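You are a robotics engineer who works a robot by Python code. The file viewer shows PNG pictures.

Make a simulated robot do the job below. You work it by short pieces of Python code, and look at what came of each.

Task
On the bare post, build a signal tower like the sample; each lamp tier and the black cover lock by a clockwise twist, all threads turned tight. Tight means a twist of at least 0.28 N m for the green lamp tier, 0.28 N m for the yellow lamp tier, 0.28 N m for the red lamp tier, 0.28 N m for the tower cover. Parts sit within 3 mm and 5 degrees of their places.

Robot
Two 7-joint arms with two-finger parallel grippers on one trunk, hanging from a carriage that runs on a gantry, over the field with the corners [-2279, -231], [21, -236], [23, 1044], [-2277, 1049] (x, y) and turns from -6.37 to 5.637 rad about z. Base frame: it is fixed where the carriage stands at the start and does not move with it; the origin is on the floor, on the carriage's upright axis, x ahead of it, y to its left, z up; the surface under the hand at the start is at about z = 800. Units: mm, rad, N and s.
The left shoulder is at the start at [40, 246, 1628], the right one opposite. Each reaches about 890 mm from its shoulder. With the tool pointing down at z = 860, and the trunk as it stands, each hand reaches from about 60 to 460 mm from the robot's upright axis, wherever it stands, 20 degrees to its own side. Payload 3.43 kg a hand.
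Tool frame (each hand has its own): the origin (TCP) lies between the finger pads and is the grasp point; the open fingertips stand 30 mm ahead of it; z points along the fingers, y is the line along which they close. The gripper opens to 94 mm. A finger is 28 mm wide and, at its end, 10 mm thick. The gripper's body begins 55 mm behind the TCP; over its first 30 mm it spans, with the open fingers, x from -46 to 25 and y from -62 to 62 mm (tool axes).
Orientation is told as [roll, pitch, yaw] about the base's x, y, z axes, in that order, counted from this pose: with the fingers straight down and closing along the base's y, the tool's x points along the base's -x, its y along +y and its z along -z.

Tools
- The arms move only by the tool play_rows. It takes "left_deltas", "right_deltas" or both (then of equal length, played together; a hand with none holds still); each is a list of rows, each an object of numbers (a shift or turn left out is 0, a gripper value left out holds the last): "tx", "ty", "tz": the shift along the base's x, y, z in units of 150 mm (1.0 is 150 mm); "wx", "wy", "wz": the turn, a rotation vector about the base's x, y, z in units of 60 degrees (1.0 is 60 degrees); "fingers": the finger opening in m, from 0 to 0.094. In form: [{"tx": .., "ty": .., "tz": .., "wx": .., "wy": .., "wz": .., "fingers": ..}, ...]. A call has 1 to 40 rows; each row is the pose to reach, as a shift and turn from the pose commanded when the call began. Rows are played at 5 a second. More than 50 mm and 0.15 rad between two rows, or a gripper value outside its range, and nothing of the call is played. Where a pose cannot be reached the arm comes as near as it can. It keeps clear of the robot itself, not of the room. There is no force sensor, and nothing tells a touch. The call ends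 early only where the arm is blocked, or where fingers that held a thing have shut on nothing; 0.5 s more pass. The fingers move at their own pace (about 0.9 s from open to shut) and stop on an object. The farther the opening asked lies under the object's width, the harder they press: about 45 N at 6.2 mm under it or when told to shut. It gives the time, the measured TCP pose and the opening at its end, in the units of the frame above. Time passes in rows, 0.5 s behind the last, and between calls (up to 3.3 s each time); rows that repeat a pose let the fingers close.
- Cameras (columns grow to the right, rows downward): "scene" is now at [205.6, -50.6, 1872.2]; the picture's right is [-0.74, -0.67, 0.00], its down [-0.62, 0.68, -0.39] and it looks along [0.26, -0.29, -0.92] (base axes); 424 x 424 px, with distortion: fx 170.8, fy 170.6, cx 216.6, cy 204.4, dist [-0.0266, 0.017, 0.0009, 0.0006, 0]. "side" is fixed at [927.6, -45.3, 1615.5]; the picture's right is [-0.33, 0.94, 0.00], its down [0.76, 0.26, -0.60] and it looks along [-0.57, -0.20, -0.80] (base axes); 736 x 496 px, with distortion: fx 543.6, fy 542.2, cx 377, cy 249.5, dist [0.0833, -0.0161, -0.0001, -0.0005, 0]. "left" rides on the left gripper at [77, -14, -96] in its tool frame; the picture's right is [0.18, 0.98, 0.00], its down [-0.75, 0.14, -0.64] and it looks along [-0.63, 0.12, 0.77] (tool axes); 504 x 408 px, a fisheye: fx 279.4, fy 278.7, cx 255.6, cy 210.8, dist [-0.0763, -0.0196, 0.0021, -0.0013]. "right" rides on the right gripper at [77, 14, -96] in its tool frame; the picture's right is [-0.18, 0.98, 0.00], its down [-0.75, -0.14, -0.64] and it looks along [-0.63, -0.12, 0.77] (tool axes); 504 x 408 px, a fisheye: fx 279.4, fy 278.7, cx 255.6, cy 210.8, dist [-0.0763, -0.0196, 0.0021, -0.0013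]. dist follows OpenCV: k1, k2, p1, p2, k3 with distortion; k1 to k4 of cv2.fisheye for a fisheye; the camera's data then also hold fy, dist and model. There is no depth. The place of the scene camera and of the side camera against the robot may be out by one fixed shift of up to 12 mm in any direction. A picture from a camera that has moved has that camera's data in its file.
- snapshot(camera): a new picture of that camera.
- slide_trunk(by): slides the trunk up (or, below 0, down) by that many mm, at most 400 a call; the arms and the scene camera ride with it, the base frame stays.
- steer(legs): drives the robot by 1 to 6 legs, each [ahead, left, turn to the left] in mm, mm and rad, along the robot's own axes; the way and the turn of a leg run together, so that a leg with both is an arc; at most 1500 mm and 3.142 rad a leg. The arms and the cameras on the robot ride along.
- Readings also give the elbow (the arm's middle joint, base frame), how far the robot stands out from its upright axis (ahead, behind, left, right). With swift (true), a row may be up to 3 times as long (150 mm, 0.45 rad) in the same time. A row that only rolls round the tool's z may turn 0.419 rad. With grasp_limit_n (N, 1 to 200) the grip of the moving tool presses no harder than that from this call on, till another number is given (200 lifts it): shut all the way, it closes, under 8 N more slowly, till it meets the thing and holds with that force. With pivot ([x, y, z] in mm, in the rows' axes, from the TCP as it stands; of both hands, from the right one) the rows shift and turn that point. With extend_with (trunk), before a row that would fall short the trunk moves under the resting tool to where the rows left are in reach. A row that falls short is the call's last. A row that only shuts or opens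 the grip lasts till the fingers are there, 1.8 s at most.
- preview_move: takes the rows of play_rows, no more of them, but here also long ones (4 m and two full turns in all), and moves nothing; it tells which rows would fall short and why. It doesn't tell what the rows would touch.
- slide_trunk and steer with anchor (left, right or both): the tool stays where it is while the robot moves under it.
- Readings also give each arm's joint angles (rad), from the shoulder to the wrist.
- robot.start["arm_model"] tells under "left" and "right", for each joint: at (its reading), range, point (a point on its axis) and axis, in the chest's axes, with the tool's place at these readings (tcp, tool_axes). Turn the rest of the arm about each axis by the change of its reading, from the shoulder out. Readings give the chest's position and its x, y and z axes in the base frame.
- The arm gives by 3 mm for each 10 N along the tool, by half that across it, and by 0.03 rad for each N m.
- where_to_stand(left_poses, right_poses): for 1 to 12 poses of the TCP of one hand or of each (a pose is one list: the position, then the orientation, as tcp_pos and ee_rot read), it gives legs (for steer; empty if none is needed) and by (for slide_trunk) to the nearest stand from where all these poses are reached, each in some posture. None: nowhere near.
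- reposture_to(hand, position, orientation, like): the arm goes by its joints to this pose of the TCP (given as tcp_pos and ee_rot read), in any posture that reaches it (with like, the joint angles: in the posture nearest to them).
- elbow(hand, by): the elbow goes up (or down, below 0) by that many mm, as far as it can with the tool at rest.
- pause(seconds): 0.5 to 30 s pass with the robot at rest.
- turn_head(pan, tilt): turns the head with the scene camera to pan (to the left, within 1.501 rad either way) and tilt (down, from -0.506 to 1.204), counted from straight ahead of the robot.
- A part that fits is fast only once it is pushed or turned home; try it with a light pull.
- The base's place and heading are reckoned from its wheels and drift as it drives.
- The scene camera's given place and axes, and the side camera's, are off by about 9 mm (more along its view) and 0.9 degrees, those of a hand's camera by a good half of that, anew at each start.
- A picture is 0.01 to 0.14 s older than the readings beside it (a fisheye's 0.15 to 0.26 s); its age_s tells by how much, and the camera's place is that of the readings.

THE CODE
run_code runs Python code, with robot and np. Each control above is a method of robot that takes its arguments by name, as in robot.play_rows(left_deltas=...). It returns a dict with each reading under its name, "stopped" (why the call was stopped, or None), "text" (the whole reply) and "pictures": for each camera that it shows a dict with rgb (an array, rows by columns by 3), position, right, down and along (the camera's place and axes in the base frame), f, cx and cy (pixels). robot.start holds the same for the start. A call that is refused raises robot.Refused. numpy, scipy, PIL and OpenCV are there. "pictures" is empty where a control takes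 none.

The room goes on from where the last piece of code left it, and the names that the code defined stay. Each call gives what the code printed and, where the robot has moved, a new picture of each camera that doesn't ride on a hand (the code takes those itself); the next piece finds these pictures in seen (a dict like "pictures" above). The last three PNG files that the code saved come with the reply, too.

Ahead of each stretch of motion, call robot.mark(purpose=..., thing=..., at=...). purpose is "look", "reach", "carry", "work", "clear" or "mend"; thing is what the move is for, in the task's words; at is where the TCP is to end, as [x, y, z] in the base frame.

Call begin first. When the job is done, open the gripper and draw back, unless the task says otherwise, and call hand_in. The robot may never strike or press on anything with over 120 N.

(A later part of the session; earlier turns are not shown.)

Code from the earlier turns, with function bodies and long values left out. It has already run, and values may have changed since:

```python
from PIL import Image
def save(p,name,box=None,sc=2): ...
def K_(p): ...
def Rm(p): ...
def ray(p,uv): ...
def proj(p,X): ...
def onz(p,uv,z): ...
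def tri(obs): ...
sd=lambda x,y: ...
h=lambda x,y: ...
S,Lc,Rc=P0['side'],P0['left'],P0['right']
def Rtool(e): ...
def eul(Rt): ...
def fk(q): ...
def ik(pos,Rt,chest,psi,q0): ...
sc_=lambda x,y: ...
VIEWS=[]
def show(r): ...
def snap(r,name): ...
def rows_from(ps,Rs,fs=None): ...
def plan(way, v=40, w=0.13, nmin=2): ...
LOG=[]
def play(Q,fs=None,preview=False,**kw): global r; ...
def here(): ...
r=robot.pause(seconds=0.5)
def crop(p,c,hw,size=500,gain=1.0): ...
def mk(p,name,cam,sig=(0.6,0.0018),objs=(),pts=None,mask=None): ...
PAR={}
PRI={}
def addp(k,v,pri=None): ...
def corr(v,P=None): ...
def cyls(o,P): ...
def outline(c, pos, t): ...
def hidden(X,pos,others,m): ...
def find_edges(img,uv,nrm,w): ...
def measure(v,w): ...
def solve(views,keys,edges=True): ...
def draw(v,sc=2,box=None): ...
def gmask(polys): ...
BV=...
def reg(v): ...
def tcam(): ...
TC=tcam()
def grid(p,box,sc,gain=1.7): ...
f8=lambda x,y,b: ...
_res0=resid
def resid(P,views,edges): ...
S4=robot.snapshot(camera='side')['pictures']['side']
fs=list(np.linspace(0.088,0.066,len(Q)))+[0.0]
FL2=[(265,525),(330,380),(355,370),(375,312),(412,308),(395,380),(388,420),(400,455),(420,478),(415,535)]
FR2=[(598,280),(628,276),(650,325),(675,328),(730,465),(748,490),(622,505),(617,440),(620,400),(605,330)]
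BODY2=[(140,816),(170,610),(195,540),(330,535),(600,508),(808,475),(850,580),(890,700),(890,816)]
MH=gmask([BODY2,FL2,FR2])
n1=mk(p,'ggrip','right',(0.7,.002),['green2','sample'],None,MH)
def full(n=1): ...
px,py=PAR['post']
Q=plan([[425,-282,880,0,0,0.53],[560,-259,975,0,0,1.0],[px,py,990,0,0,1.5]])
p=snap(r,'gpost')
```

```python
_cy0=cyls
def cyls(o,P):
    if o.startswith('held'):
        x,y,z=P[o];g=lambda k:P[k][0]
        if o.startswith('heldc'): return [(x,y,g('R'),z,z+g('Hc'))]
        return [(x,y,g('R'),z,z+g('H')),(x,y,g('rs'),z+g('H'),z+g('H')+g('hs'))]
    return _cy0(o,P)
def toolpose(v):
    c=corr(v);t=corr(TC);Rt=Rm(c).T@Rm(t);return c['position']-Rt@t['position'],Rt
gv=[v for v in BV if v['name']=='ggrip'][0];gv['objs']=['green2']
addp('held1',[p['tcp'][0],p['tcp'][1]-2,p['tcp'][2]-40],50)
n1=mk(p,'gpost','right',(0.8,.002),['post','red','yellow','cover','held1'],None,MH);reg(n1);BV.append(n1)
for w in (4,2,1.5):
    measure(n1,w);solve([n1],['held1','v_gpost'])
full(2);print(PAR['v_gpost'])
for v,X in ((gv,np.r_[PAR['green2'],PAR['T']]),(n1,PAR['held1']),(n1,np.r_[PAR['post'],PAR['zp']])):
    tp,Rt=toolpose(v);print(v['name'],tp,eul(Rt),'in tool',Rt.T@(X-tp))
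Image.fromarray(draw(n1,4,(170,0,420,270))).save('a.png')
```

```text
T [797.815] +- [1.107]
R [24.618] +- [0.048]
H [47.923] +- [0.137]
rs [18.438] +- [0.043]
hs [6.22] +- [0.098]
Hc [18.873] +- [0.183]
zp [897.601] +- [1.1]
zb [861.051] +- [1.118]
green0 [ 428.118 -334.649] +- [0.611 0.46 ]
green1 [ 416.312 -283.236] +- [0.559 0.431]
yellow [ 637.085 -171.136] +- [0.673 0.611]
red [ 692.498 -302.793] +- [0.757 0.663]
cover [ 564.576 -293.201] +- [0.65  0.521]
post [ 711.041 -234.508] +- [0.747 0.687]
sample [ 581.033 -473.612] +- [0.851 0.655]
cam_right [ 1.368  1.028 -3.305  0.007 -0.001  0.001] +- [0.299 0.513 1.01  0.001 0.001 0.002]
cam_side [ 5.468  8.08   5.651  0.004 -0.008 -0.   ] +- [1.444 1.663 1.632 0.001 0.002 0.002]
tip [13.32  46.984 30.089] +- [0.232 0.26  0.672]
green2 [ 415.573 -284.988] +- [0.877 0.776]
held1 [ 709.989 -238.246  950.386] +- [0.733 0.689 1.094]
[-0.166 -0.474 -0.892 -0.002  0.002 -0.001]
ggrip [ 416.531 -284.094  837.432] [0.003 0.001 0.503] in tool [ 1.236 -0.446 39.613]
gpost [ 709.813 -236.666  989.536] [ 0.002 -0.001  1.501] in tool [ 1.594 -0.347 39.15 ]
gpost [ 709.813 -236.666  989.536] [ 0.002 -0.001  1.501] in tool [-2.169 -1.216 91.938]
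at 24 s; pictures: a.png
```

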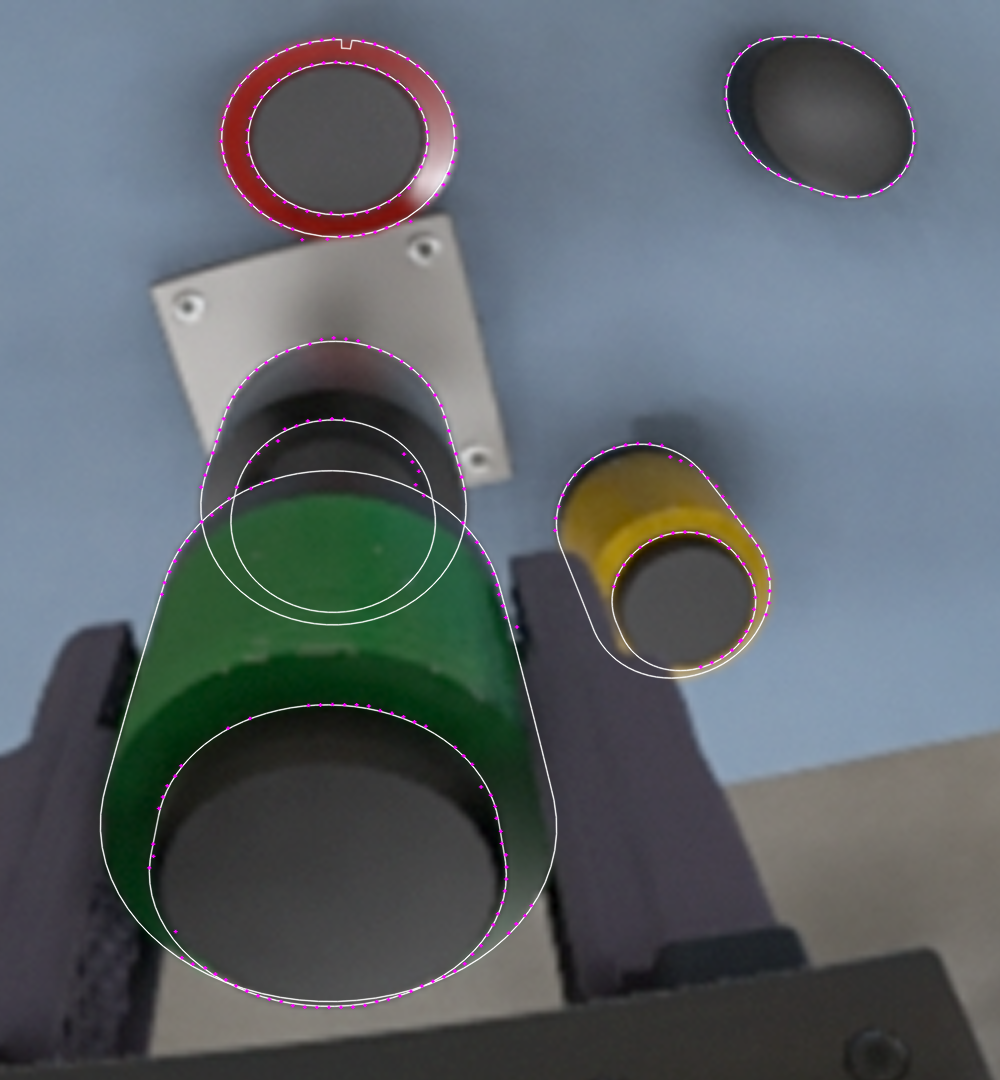

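```python
c=here();tgt=c+[0.8,3.2,-43,0,0,0]
robot.mark(purpose='carry',thing='green lamp tier',at=[float(tgt[0]),float(tgt[1]),938])
Q=plan([tgt],v=20);play(np.vstack([Q,Q[-1:]]))
p=snap(r,'gpost2')
def look(p,objs,held=None,off=None,mask=None,occ=(),ws=(3,2,1.5),free=()):
    name=p['name'];n=mk(p,name,'right',(0.8,.002),list(objs)+([held] if held else []),None,MH if mask is None else mask);reg(n);n['occ']=list(occ)
    keys=['v_'+name]+list(free)
    if held:
        tp,Rt=toolpose(n);addp(held,tp+Rt@off,50);keys.append(held)
    for w in ws:
        measure(n,w);solve([n],keys)
    tp,Rt=toolpose(n);print(name,'tool',tp,eul(Rt),'noise',PAR['v_'+name],'rms',np.std(_res0(PAR,[n],True))*.5)
    if held: print('  held',PAR[held],'in tool',Rt.T@(PAR[held]-tp),'post-held',PAR['post']-PAR[held][:2])
    for k in free: print('  ',k,PAR[k])
    return n
OFF=np.array([1.4,-0.4,39.4])
n2=look(p,['post','red','yellow','cover'],'held2',OFF)
Image.fromarray(draw(n2,4,(150,0,440,270))).save('a.png')
save(robot.snapshot(camera='side')['pictures']['side'],'b.png',(220,330,380,480),6)
```

```text
t 25.1 stopped None tcp [712.1, -232.4, 945.5] rot [0.0, -0.002, 1.502] open 50.3 q [0.173, 0.344, 1.014, 1.232, 0.634, -1.625, -2.328] elbow [380.4, -119.2, 1149.9] chest [17.5, 51.5, 1454.0] [18.7, 45.3, 0.851]
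   rows 5 cmd [ 711.259 -232.529  947.       0.       0.       1.5  ] meas-cmd [ 0.841  0.129 -1.5  ] [ 0.002 -0.     0.002]
gpost2 tool [ 711.352 -233.018  946.408] [ 0.003 -0.003  1.503] noise [-0.697 -0.668 -0.133  0.001  0.004  0.003] rms 0.39235749384264695
  held [ 711.515 -234.712  907.381] in tool [ 1.778 -0.413 39.02 ] post-held [-0.474  0.204]
at 25 s; pictures: scene, side, a.png, b.png
```

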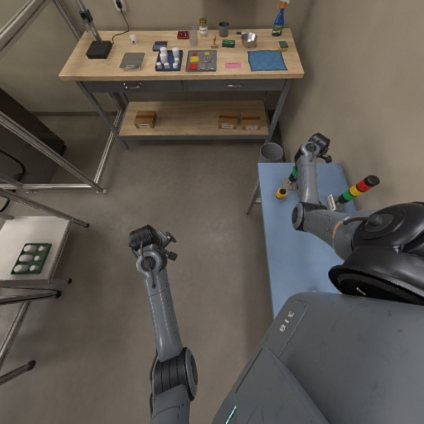

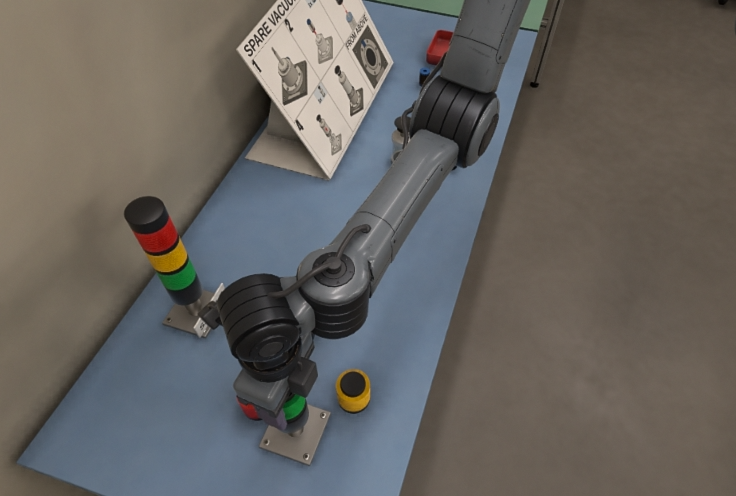

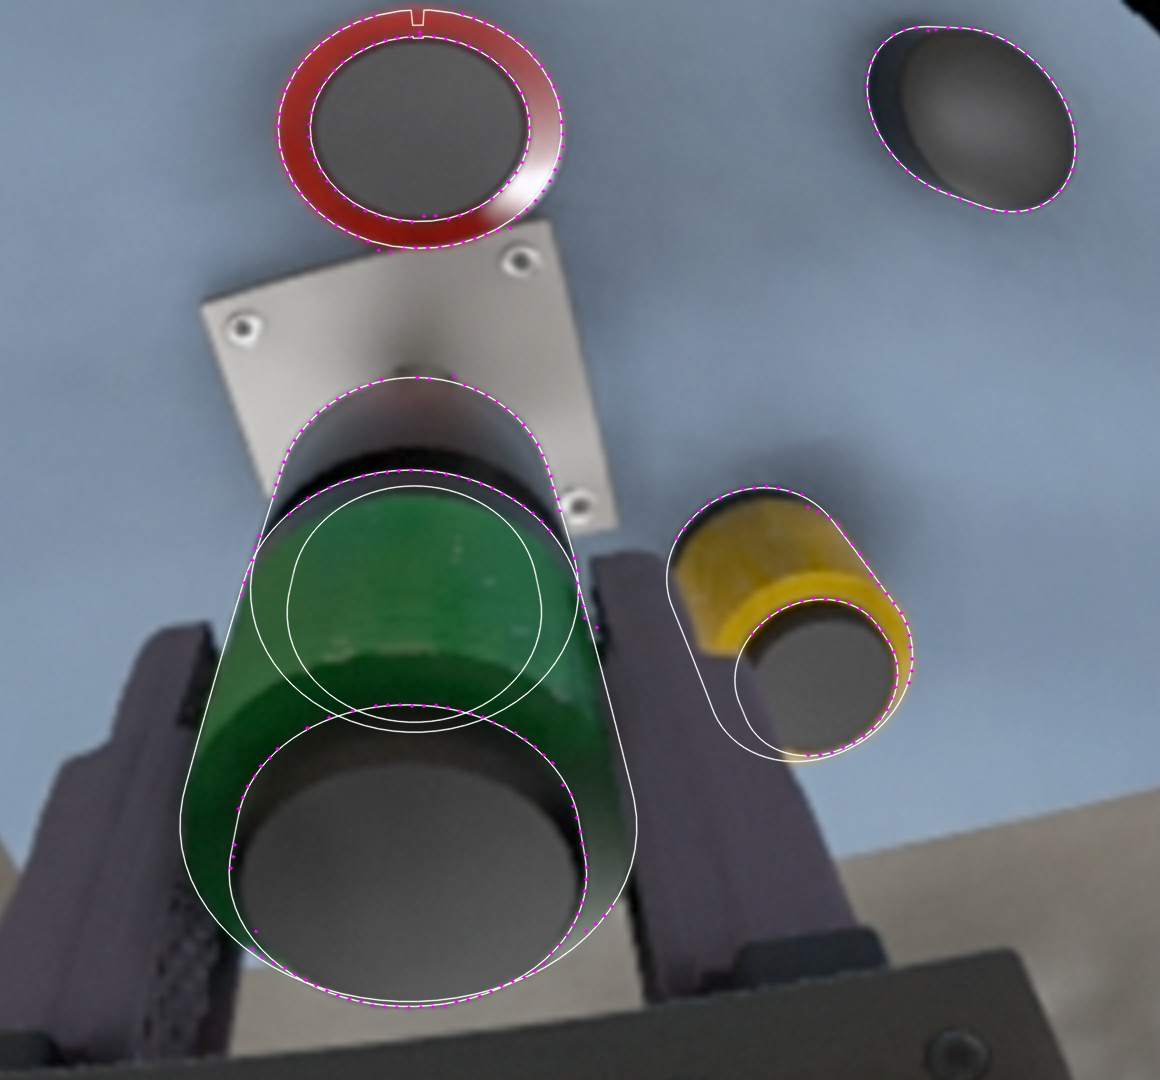

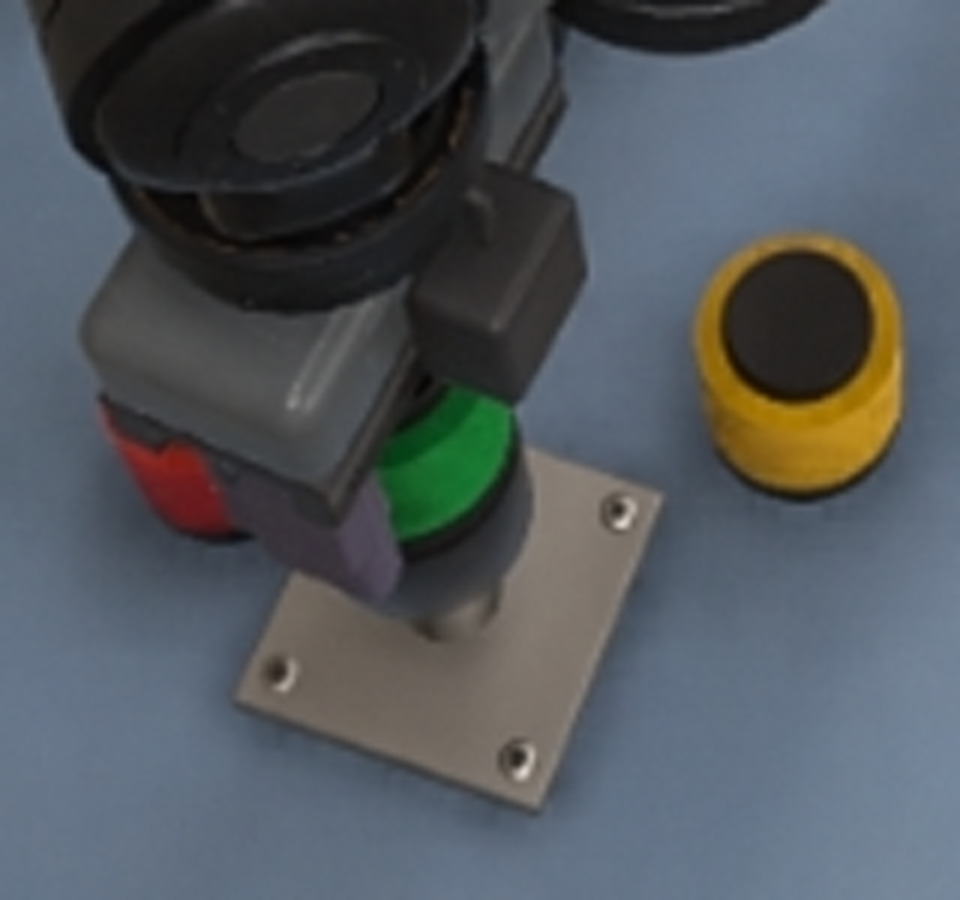

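```python
c=here();tgt=c+[-0.5,0,-10.3,0,0,0]
robot.mark(purpose='carry',thing='green lamp tier',at=[float(x) for x in tgt[:3]])
play(plan([tgt],v=5))
p=snap(r,'gpost3')
n3=look(p,['post','red','yellow','cover'],'held3',OFF)
Image.fromarray(draw(n3,4,(150,0,440,270))).save('a.png');save((255*(p['rgb']/255.)**0.6).astype(np.uint8),'b.png',(180,70,330,200),6)
```

```text
t 26.2 stopped None tcp [711.8, -234.5, 939.9] rot [0.0, -0.002, 1.5] open 50.0 q [0.18, 0.339, 1.026, 1.216, 0.625, -1.604, -2.328] elbow [377.5, -117.5, 1153.3] chest [17.7, 51.1, 1454.1] [18.7, 45.3, 0.851]
   rows 4 cmd [ 710.759 -232.529  936.7      0.       0.       1.5  ] meas-cmd [ 1.041 -1.971  3.2  ] [ 0.002 -0.     0.   ]
gpost3 tool [ 710.669 -233.885  939.913] [-0.    -0.006  1.502] noise [ 0.652 -0.221 -0.544  0.004  0.001  0.001] rms 0.4591746078260391
  held [ 710.716 -236.199  901.445] in tool [ 2.534 -0.192 38.458] post-held [0.325 1.69 ]
at 26 s; pictures: scene, side, a.png, b.png
```

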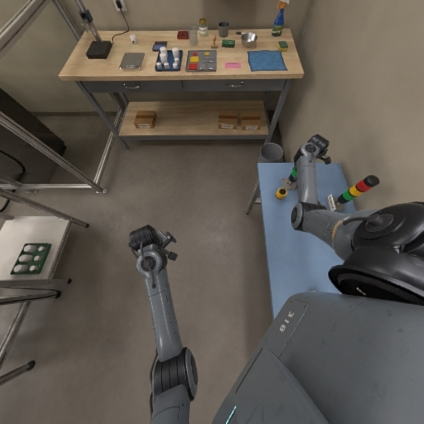

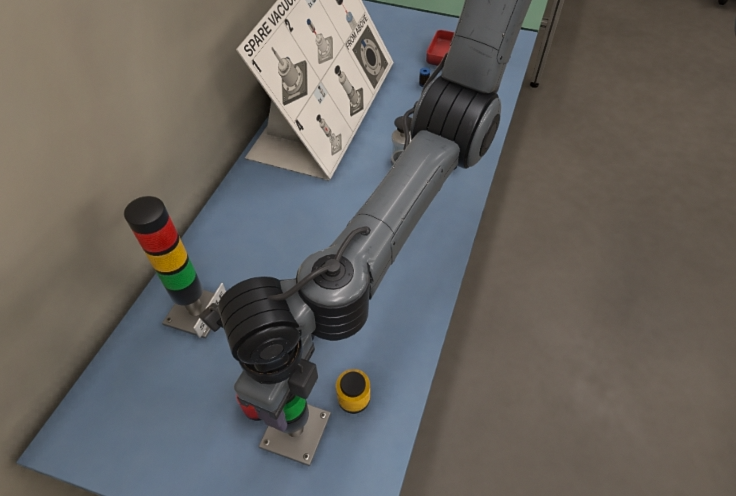

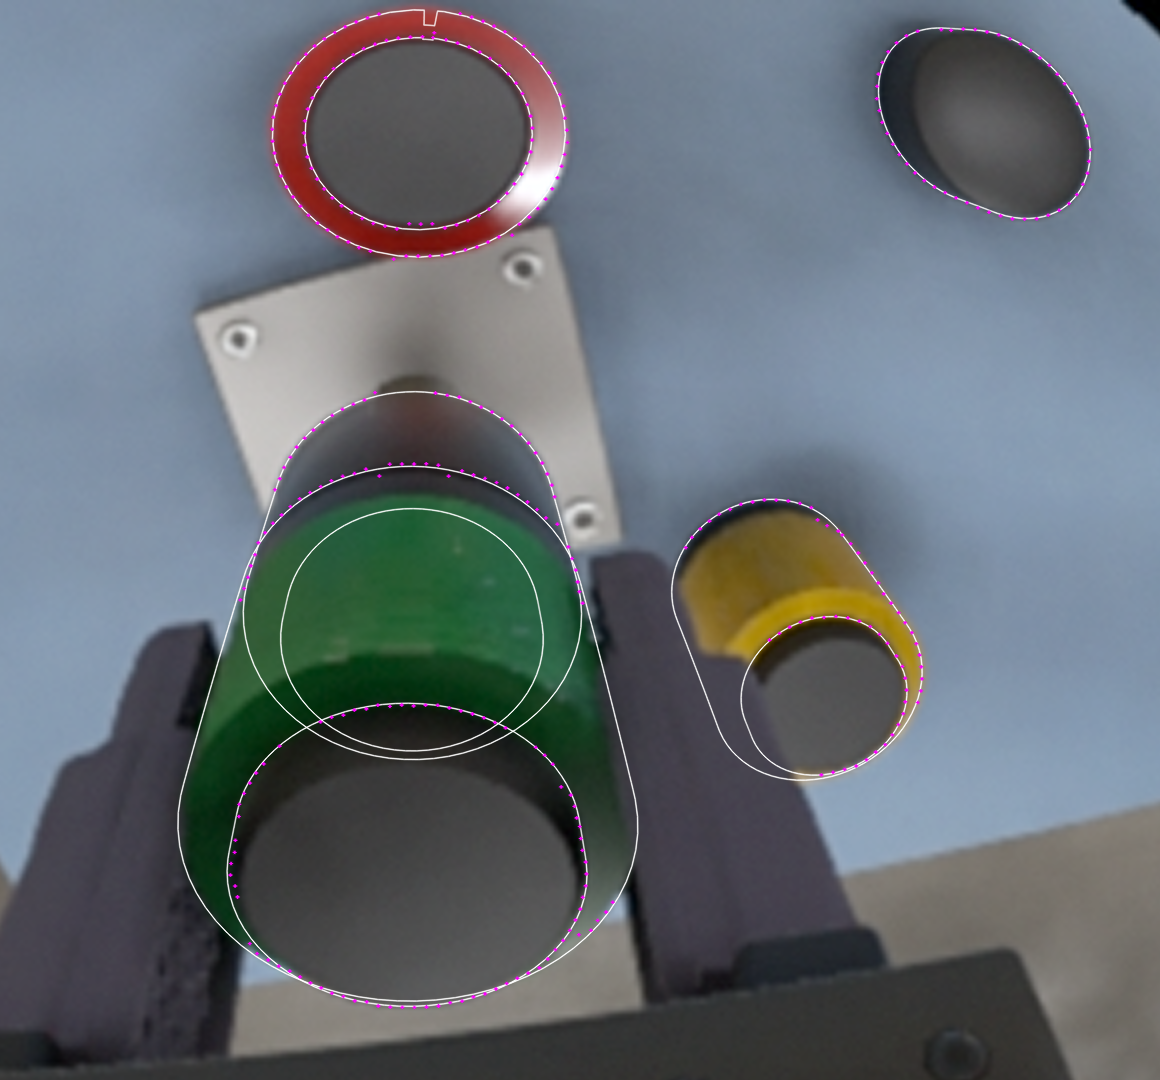

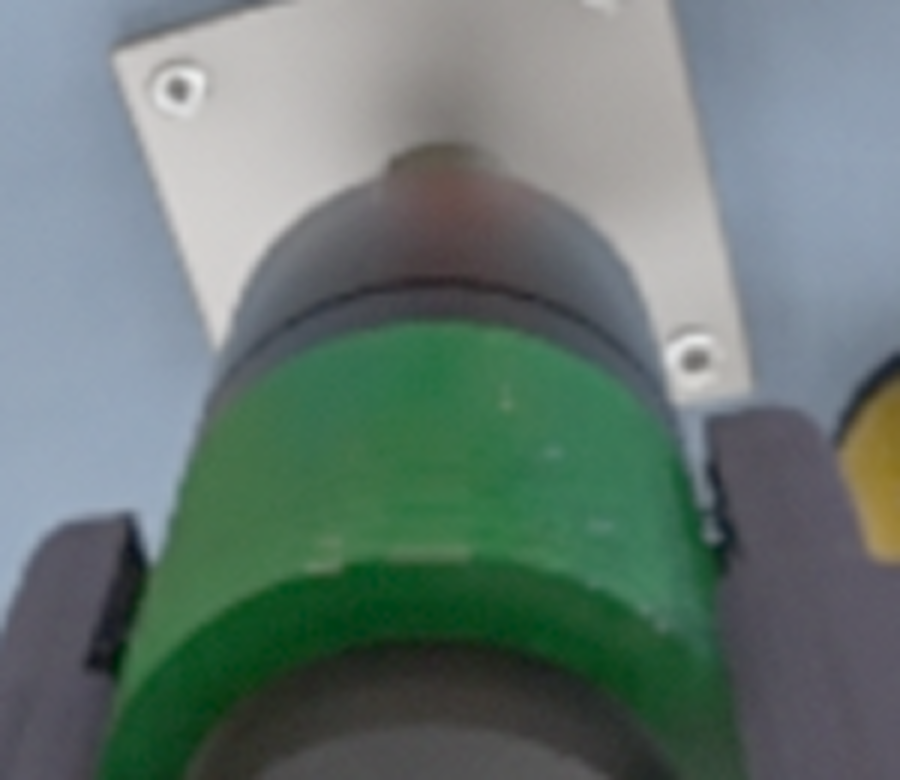

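```python
AX=np.array([711.0,-235.0])
def about(yaw,z,off,ax=None):
    ax=AX if ax is None else ax
    d=Rtool([0,0,yaw])@np.array([off[0],off[1],0]);return [ax[0]-d[0],ax[1]-d[1],z,0,0,yaw]
def twist(dy,z1,off,step=0.2):
    c=here();n=max(2,int(np.ceil(abs(dy)/step)))
    return play([about(c[5]-dy*k/n,c[2]+(z1-c[2])*k/n,off) for k in range(1,n+1)])
def strip(names,box=(180,90,330,260),sc=4,g=0.6,fn='a.png'):
    Vd={v['name']:v for v in VIEWS}
    save(np.hstack([(255*(Vd[n]['rgb'][box[1]:box[3],box[0]:box[2]]/255.)**g).astype(np.uint8) for n in names]),fn,None,sc)
robot.mark(purpose='work',thing='green lamp tier',at=[711,-235,936])
twist(0.8,936.5,(1.2,-0.2))
p=snap(r,'gt1');strip(['gpost3','gt1'],sc=5);save(p,'b.png')
```

```text
t 27.4 stopped None tcp [712.6, -233.3, 938.3] rot [-0.001, 0.001, 0.7] open 49.8 q [0.258, 0.387, 0.988, 1.1, 1.028, -1.555, -1.909] elbow [406.4, -108.8, 1161.7] chest [17.2, 51.1, 1453.1] [18.7, 45.3, 0.851]
   rows 4 cmd [ 711.789 -234.074  936.5      0.       0.       0.7  ] meas-cmd [0.811 0.774 1.8  ] [-0.001  0.     0.   ]
at 27 s; pictures: scene, side, a.png, b.png
```

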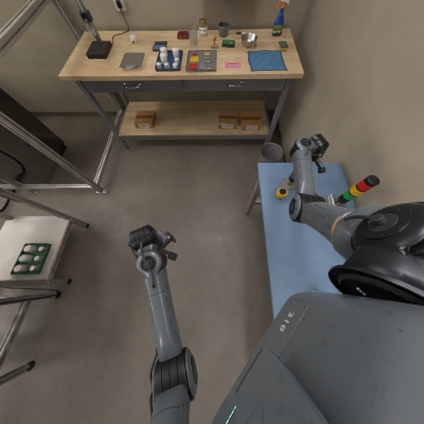

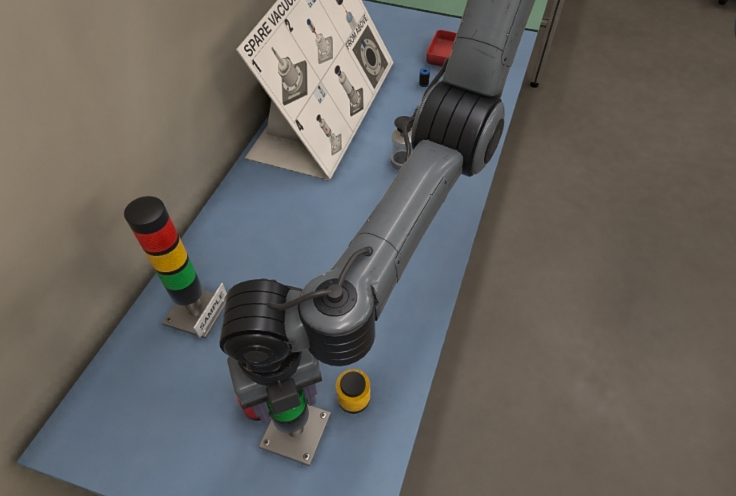

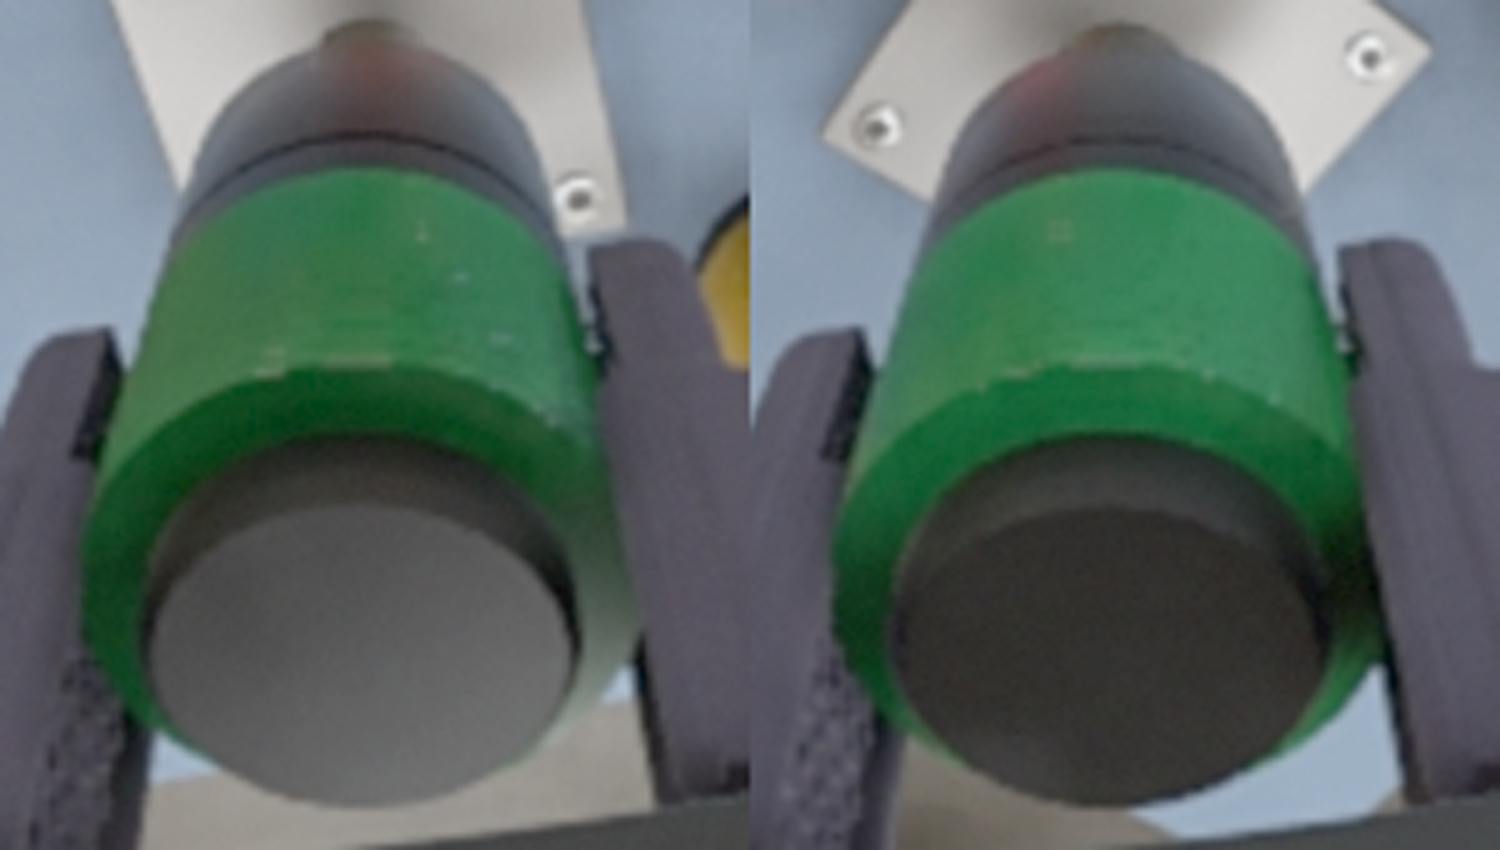

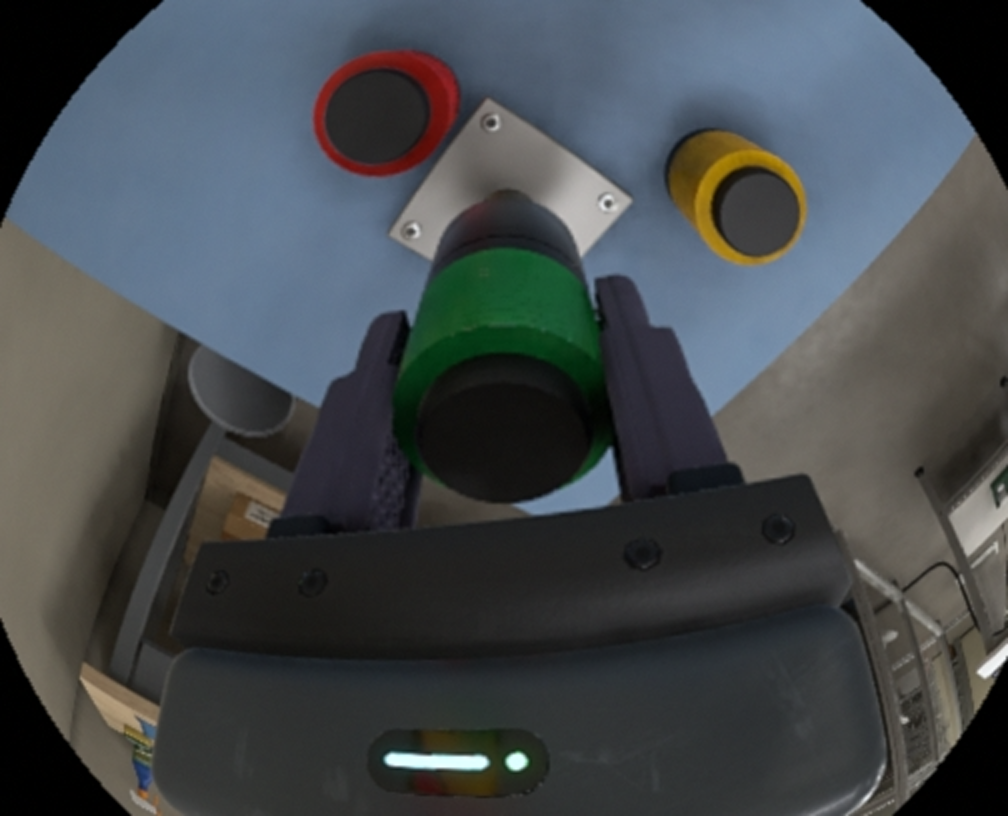

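```python
n4=look(p,['post','red','yellow'])
twist(0.9,936.0,(1.2,-0.2))
p=snap(r,'gt2');strip(['gt1','gt2'],sc=5);n5=look(p,['post','red','yellow'])
```

```text
gt1 tool [ 712.252 -233.167  942.892] [-0.004  0.004  0.71 ] noise [-0.591 -0.423  3.907 -0.004 -0.001  0.009] rms 1.126116379160674
t 28.7 stopped None tcp [710.7, -234.3, 938.2] rot [0.002, 0.004, -0.182] open 49.4 q [0.36, 0.419, 1.045, 0.995, 1.241, -1.452, -1.293] elbow [427.1, -97.6, 1179.3] chest [16.8, 50.3, 1454.4] [18.6, 45.3, 0.851]
   rows 5 cmd [ 712.216 -235.042  936.       0.       0.      -0.2  ] meas-cmd [-1.516  0.742  2.2  ] [0.003 0.004 0.018]
gt2 tool [ 714.819 -234.802  937.687] [ 0.004 -0.001 -0.175] noise [ 1.229 -0.36  -0.141  0.001 -0.006  0.008] rms 1.0167641489050827
at 29 s; pictures: scene, side, a.png
```

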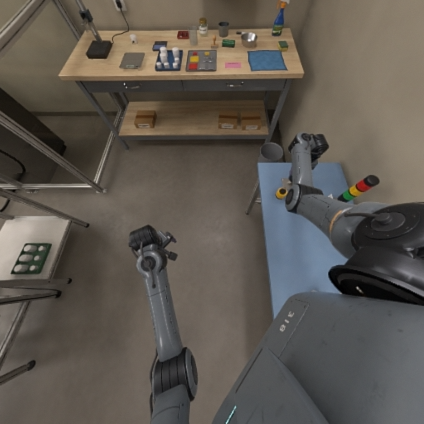

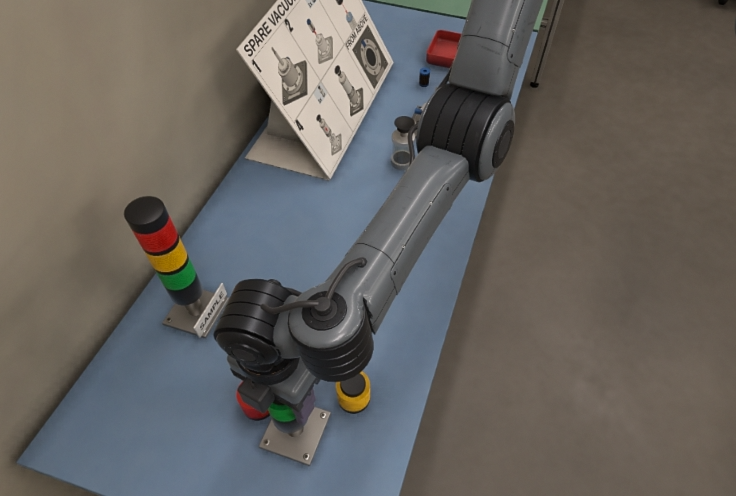

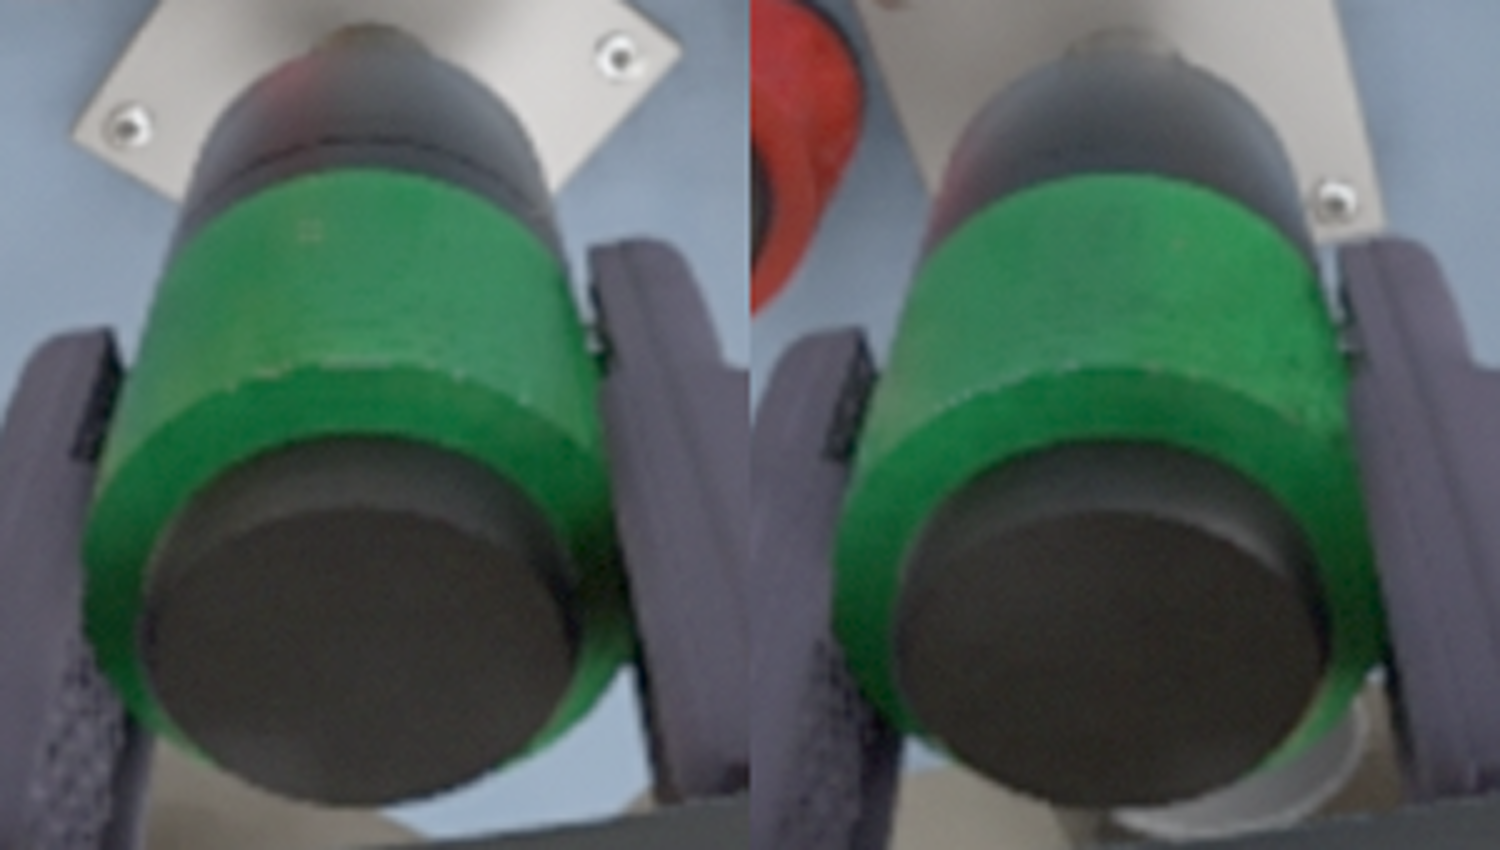

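```python
twist(0.25,936.5,(1.2,-0.2),step=0.1)
p=snap(r,'gt3');strip(['gt2','gt3'],sc=5)
n5=look(p,['post','red','yellow'],ws=(8,5,3,2,1.5));Image.fromarray(draw(n5,2)).save('b.png')
```

```text
t 29.5 stopped None tcp [710.8, -234.6, 935.2] rot [0.0, 0.002, -0.429] open 49.4 q [0.351, 0.415, 1.04, 1.005, 1.236, -1.461, -1.033] elbow [428.1, -96.6, 1176.5] chest [15.6, 49.4, 1452.6] [18.7, 45.3, 0.851]
   rows 3 cmd [ 712.168 -235.342  936.5      0.       0.      -0.45 ] meas-cmd [-1.368  0.742 -1.3  ] [0.001 0.002 0.021]
gt3 tool [ 713.715 -235.073  935.691] [ 0.001 -0.003 -0.42 ] noise [ 0.693 -0.093 -0.817 -0.004 -0.005  0.011] rms 0.8742996819851064
at 30 s; pictures: scene, side, a.png, b.png
```

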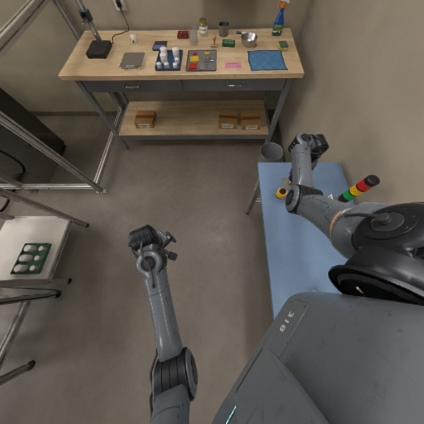

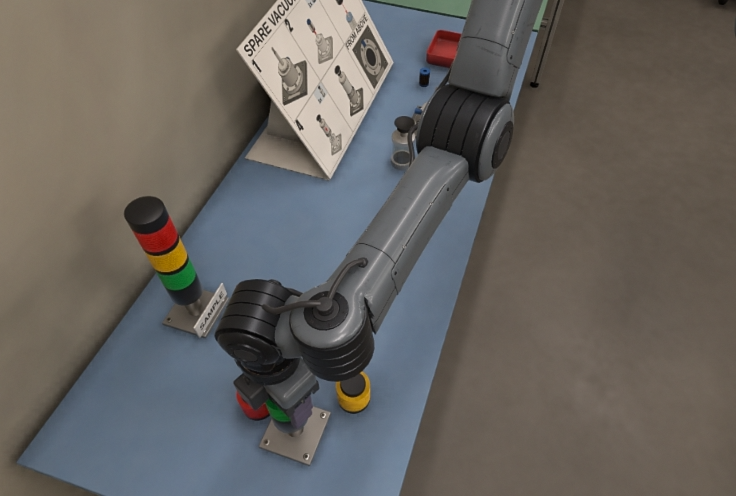

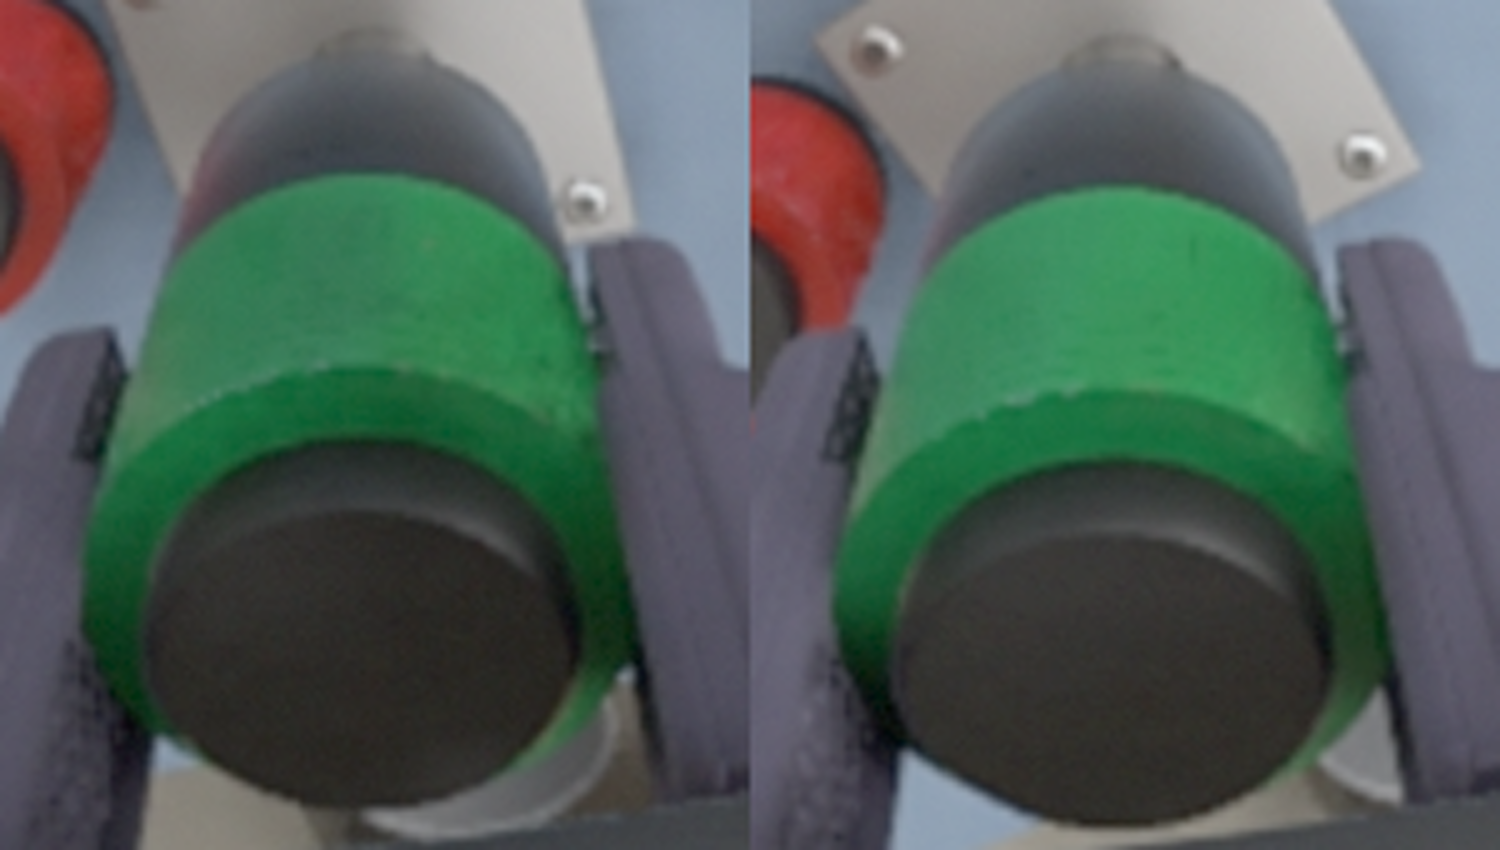

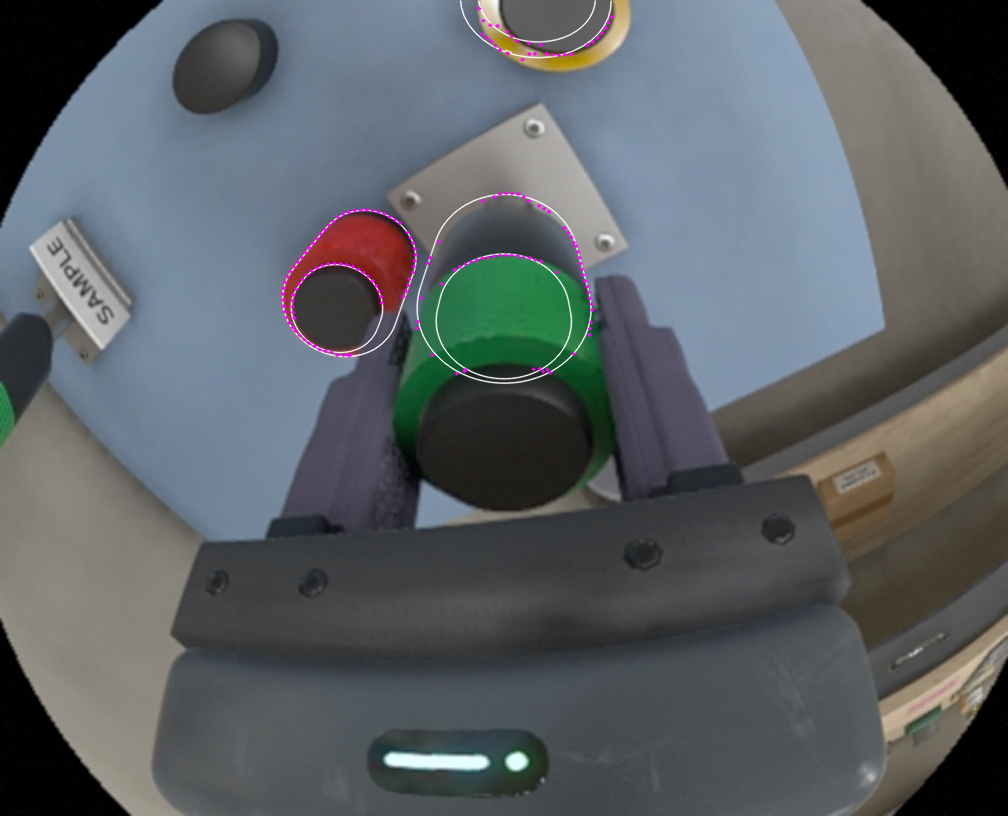

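```python
S5=robot.snapshot(camera='side')['pictures']['side']
save(np.hstack([x['rgb'][350:470,230:390] for x in (S,S4,S5)]),'a.png',None,3.5)
Vd={v['name']:v for v in VIEWS}
for nm in ['gpost3','gt1','gt2','gt3']:
    addp('yellowX',PAR['yellow'],50)
    n=look(Vd[nm],['red','cover','yellowX','post'],occ=['lev1'],ws=(8,6,4,3,2,1.5),free=['yellowX'])
    if nm=='gt1': Image.fromarray(draw(n,2)).save('b.png')
Image.fromarray(draw(n,2)).save('c.png')
```

```text
gpost3 tool [ 710.884 -233.504  939.528] [ 0.001 -0.002  1.501] noise [ 1.013  0.567 -0.584  0.     0.003  0.001] rms 0.315605366861778
   yellowX [ 637.272 -171.426]
gt1 tool [ 717.996 -235.701  939.587] [-0.005  0.     0.703] noise [ 4.577 -2.609  0.334 -0.003 -0.004  0.002] rms 0.4834558637226516
   yellowX [ 651.41  -165.848]
gt2 tool [ 716.218 -234.961  939.832] [-0.001 -0.001 -0.179] noise [ 2.834  0.307  1.919 -0.004 -0.005  0.004] rms 0.7551120970552574
   yellowX [ 642.405 -164.986]
gt3 tool [ 714.219 -235.176  936.575] [ 0.002 -0.    -0.425] noise [ 1.592 -0.125  0.291 -0.001 -0.003  0.007] rms 0.8963510802740563
   yellowX [ 639.434 -168.35 ]
at 30 s; pictures: a.png, b.png, c.png
```

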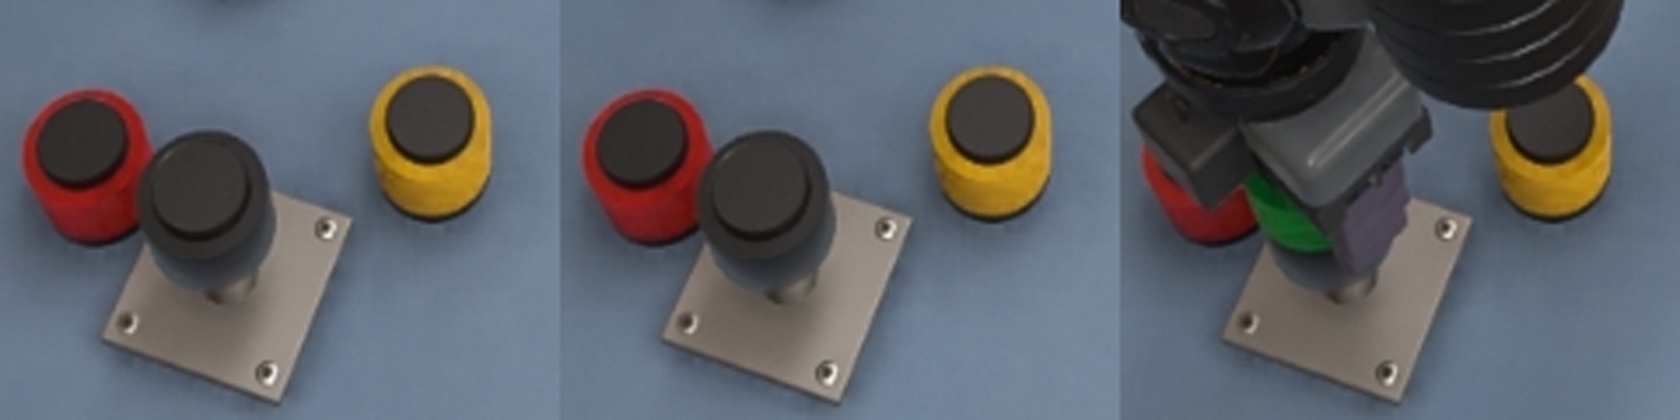

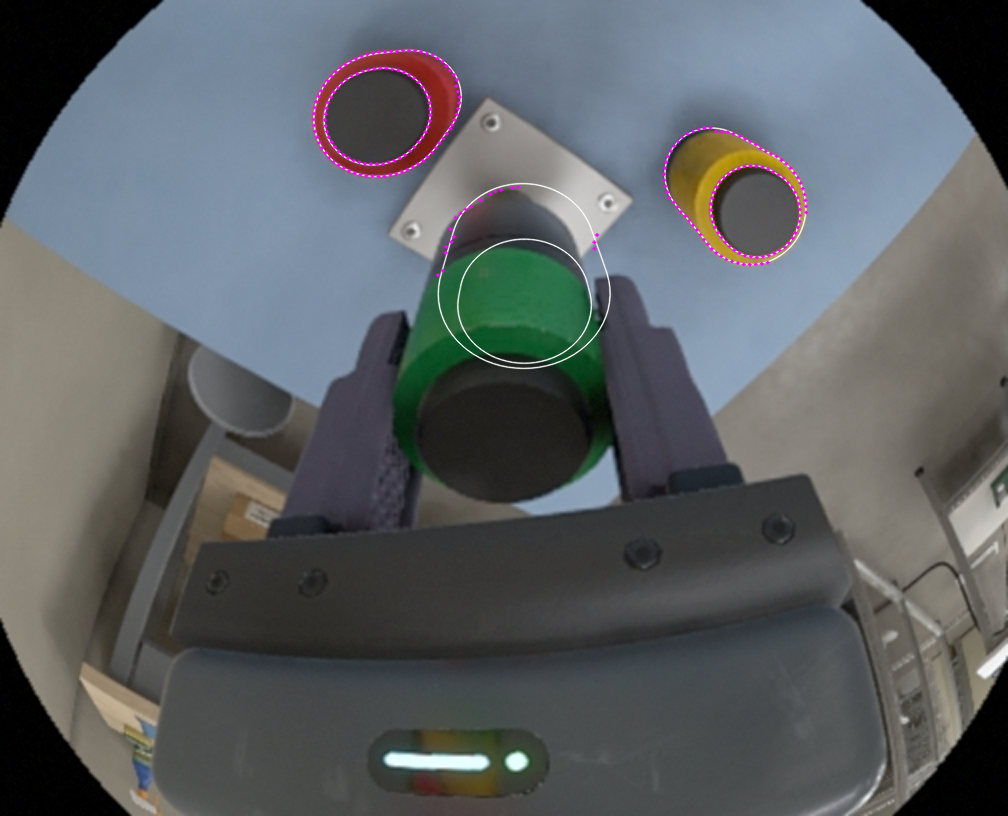

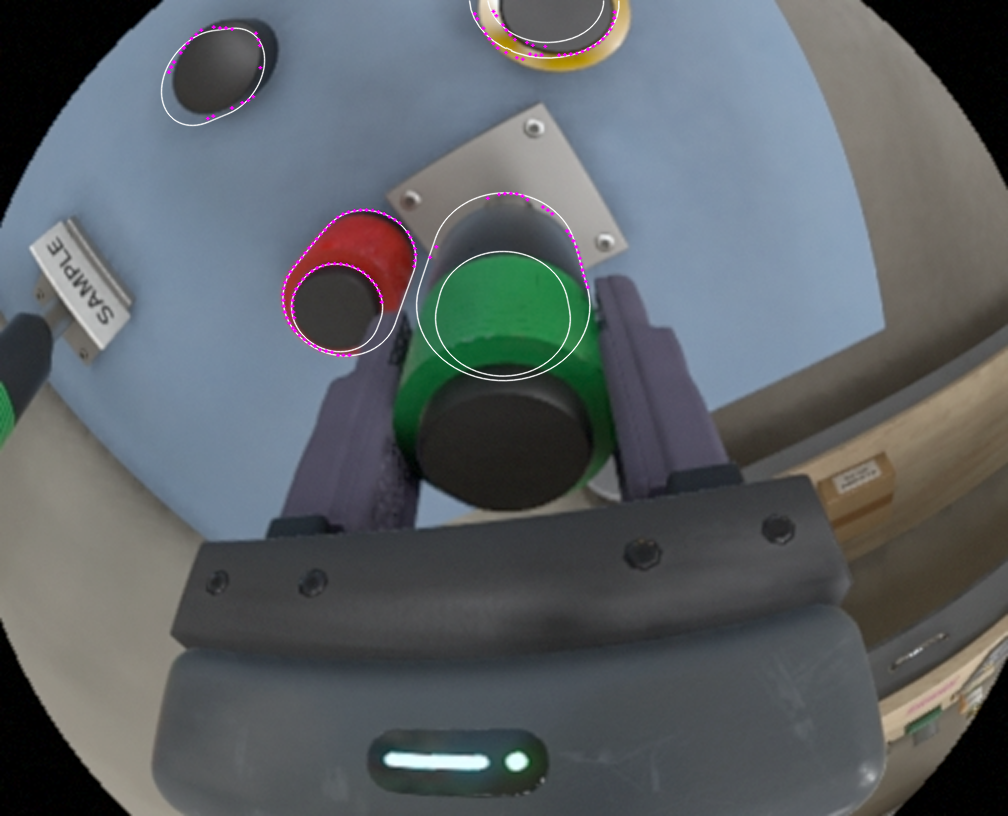

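```python
del PAR['yellowX'],PRI['yellowX']
print([ (l[3]['time_s']) for l in LOG[-4:]])
r=robot.pause(seconds=0.5);show(r);print(here())
p=snap(r,'gt4');n=look(p,['red','cover','yellow','post','lev1'],ws=(5,3,2,1.5));Image.fromarray(draw(n,2)).save('a.png')
```

```text
[26.2, 27.4, 28.7, 29.5]
t 30.0 stopped None tcp [710.8, -234.5, 935.2] rot [0.001, 0.002, -0.438] open 49.4 q [0.353, 0.415, 1.042, 1.004, 1.237, -1.457, -1.03] elbow [428.4, -99.7, 1178.3] chest [15.8, 49.4, 1452.7] [18.7, 45.3, 0.851]
[ 712.168 -235.342  936.5      0.       0.      -0.45 ]
gt4 tool [ 710.444 -233.814  935.963] [-0.001  0.006 -0.434] noise [-0.215  1.292  0.277  0.002  0.002  0.005] rms 0.47397901978325996
at 30 s; pictures: scene, side, a.png
```

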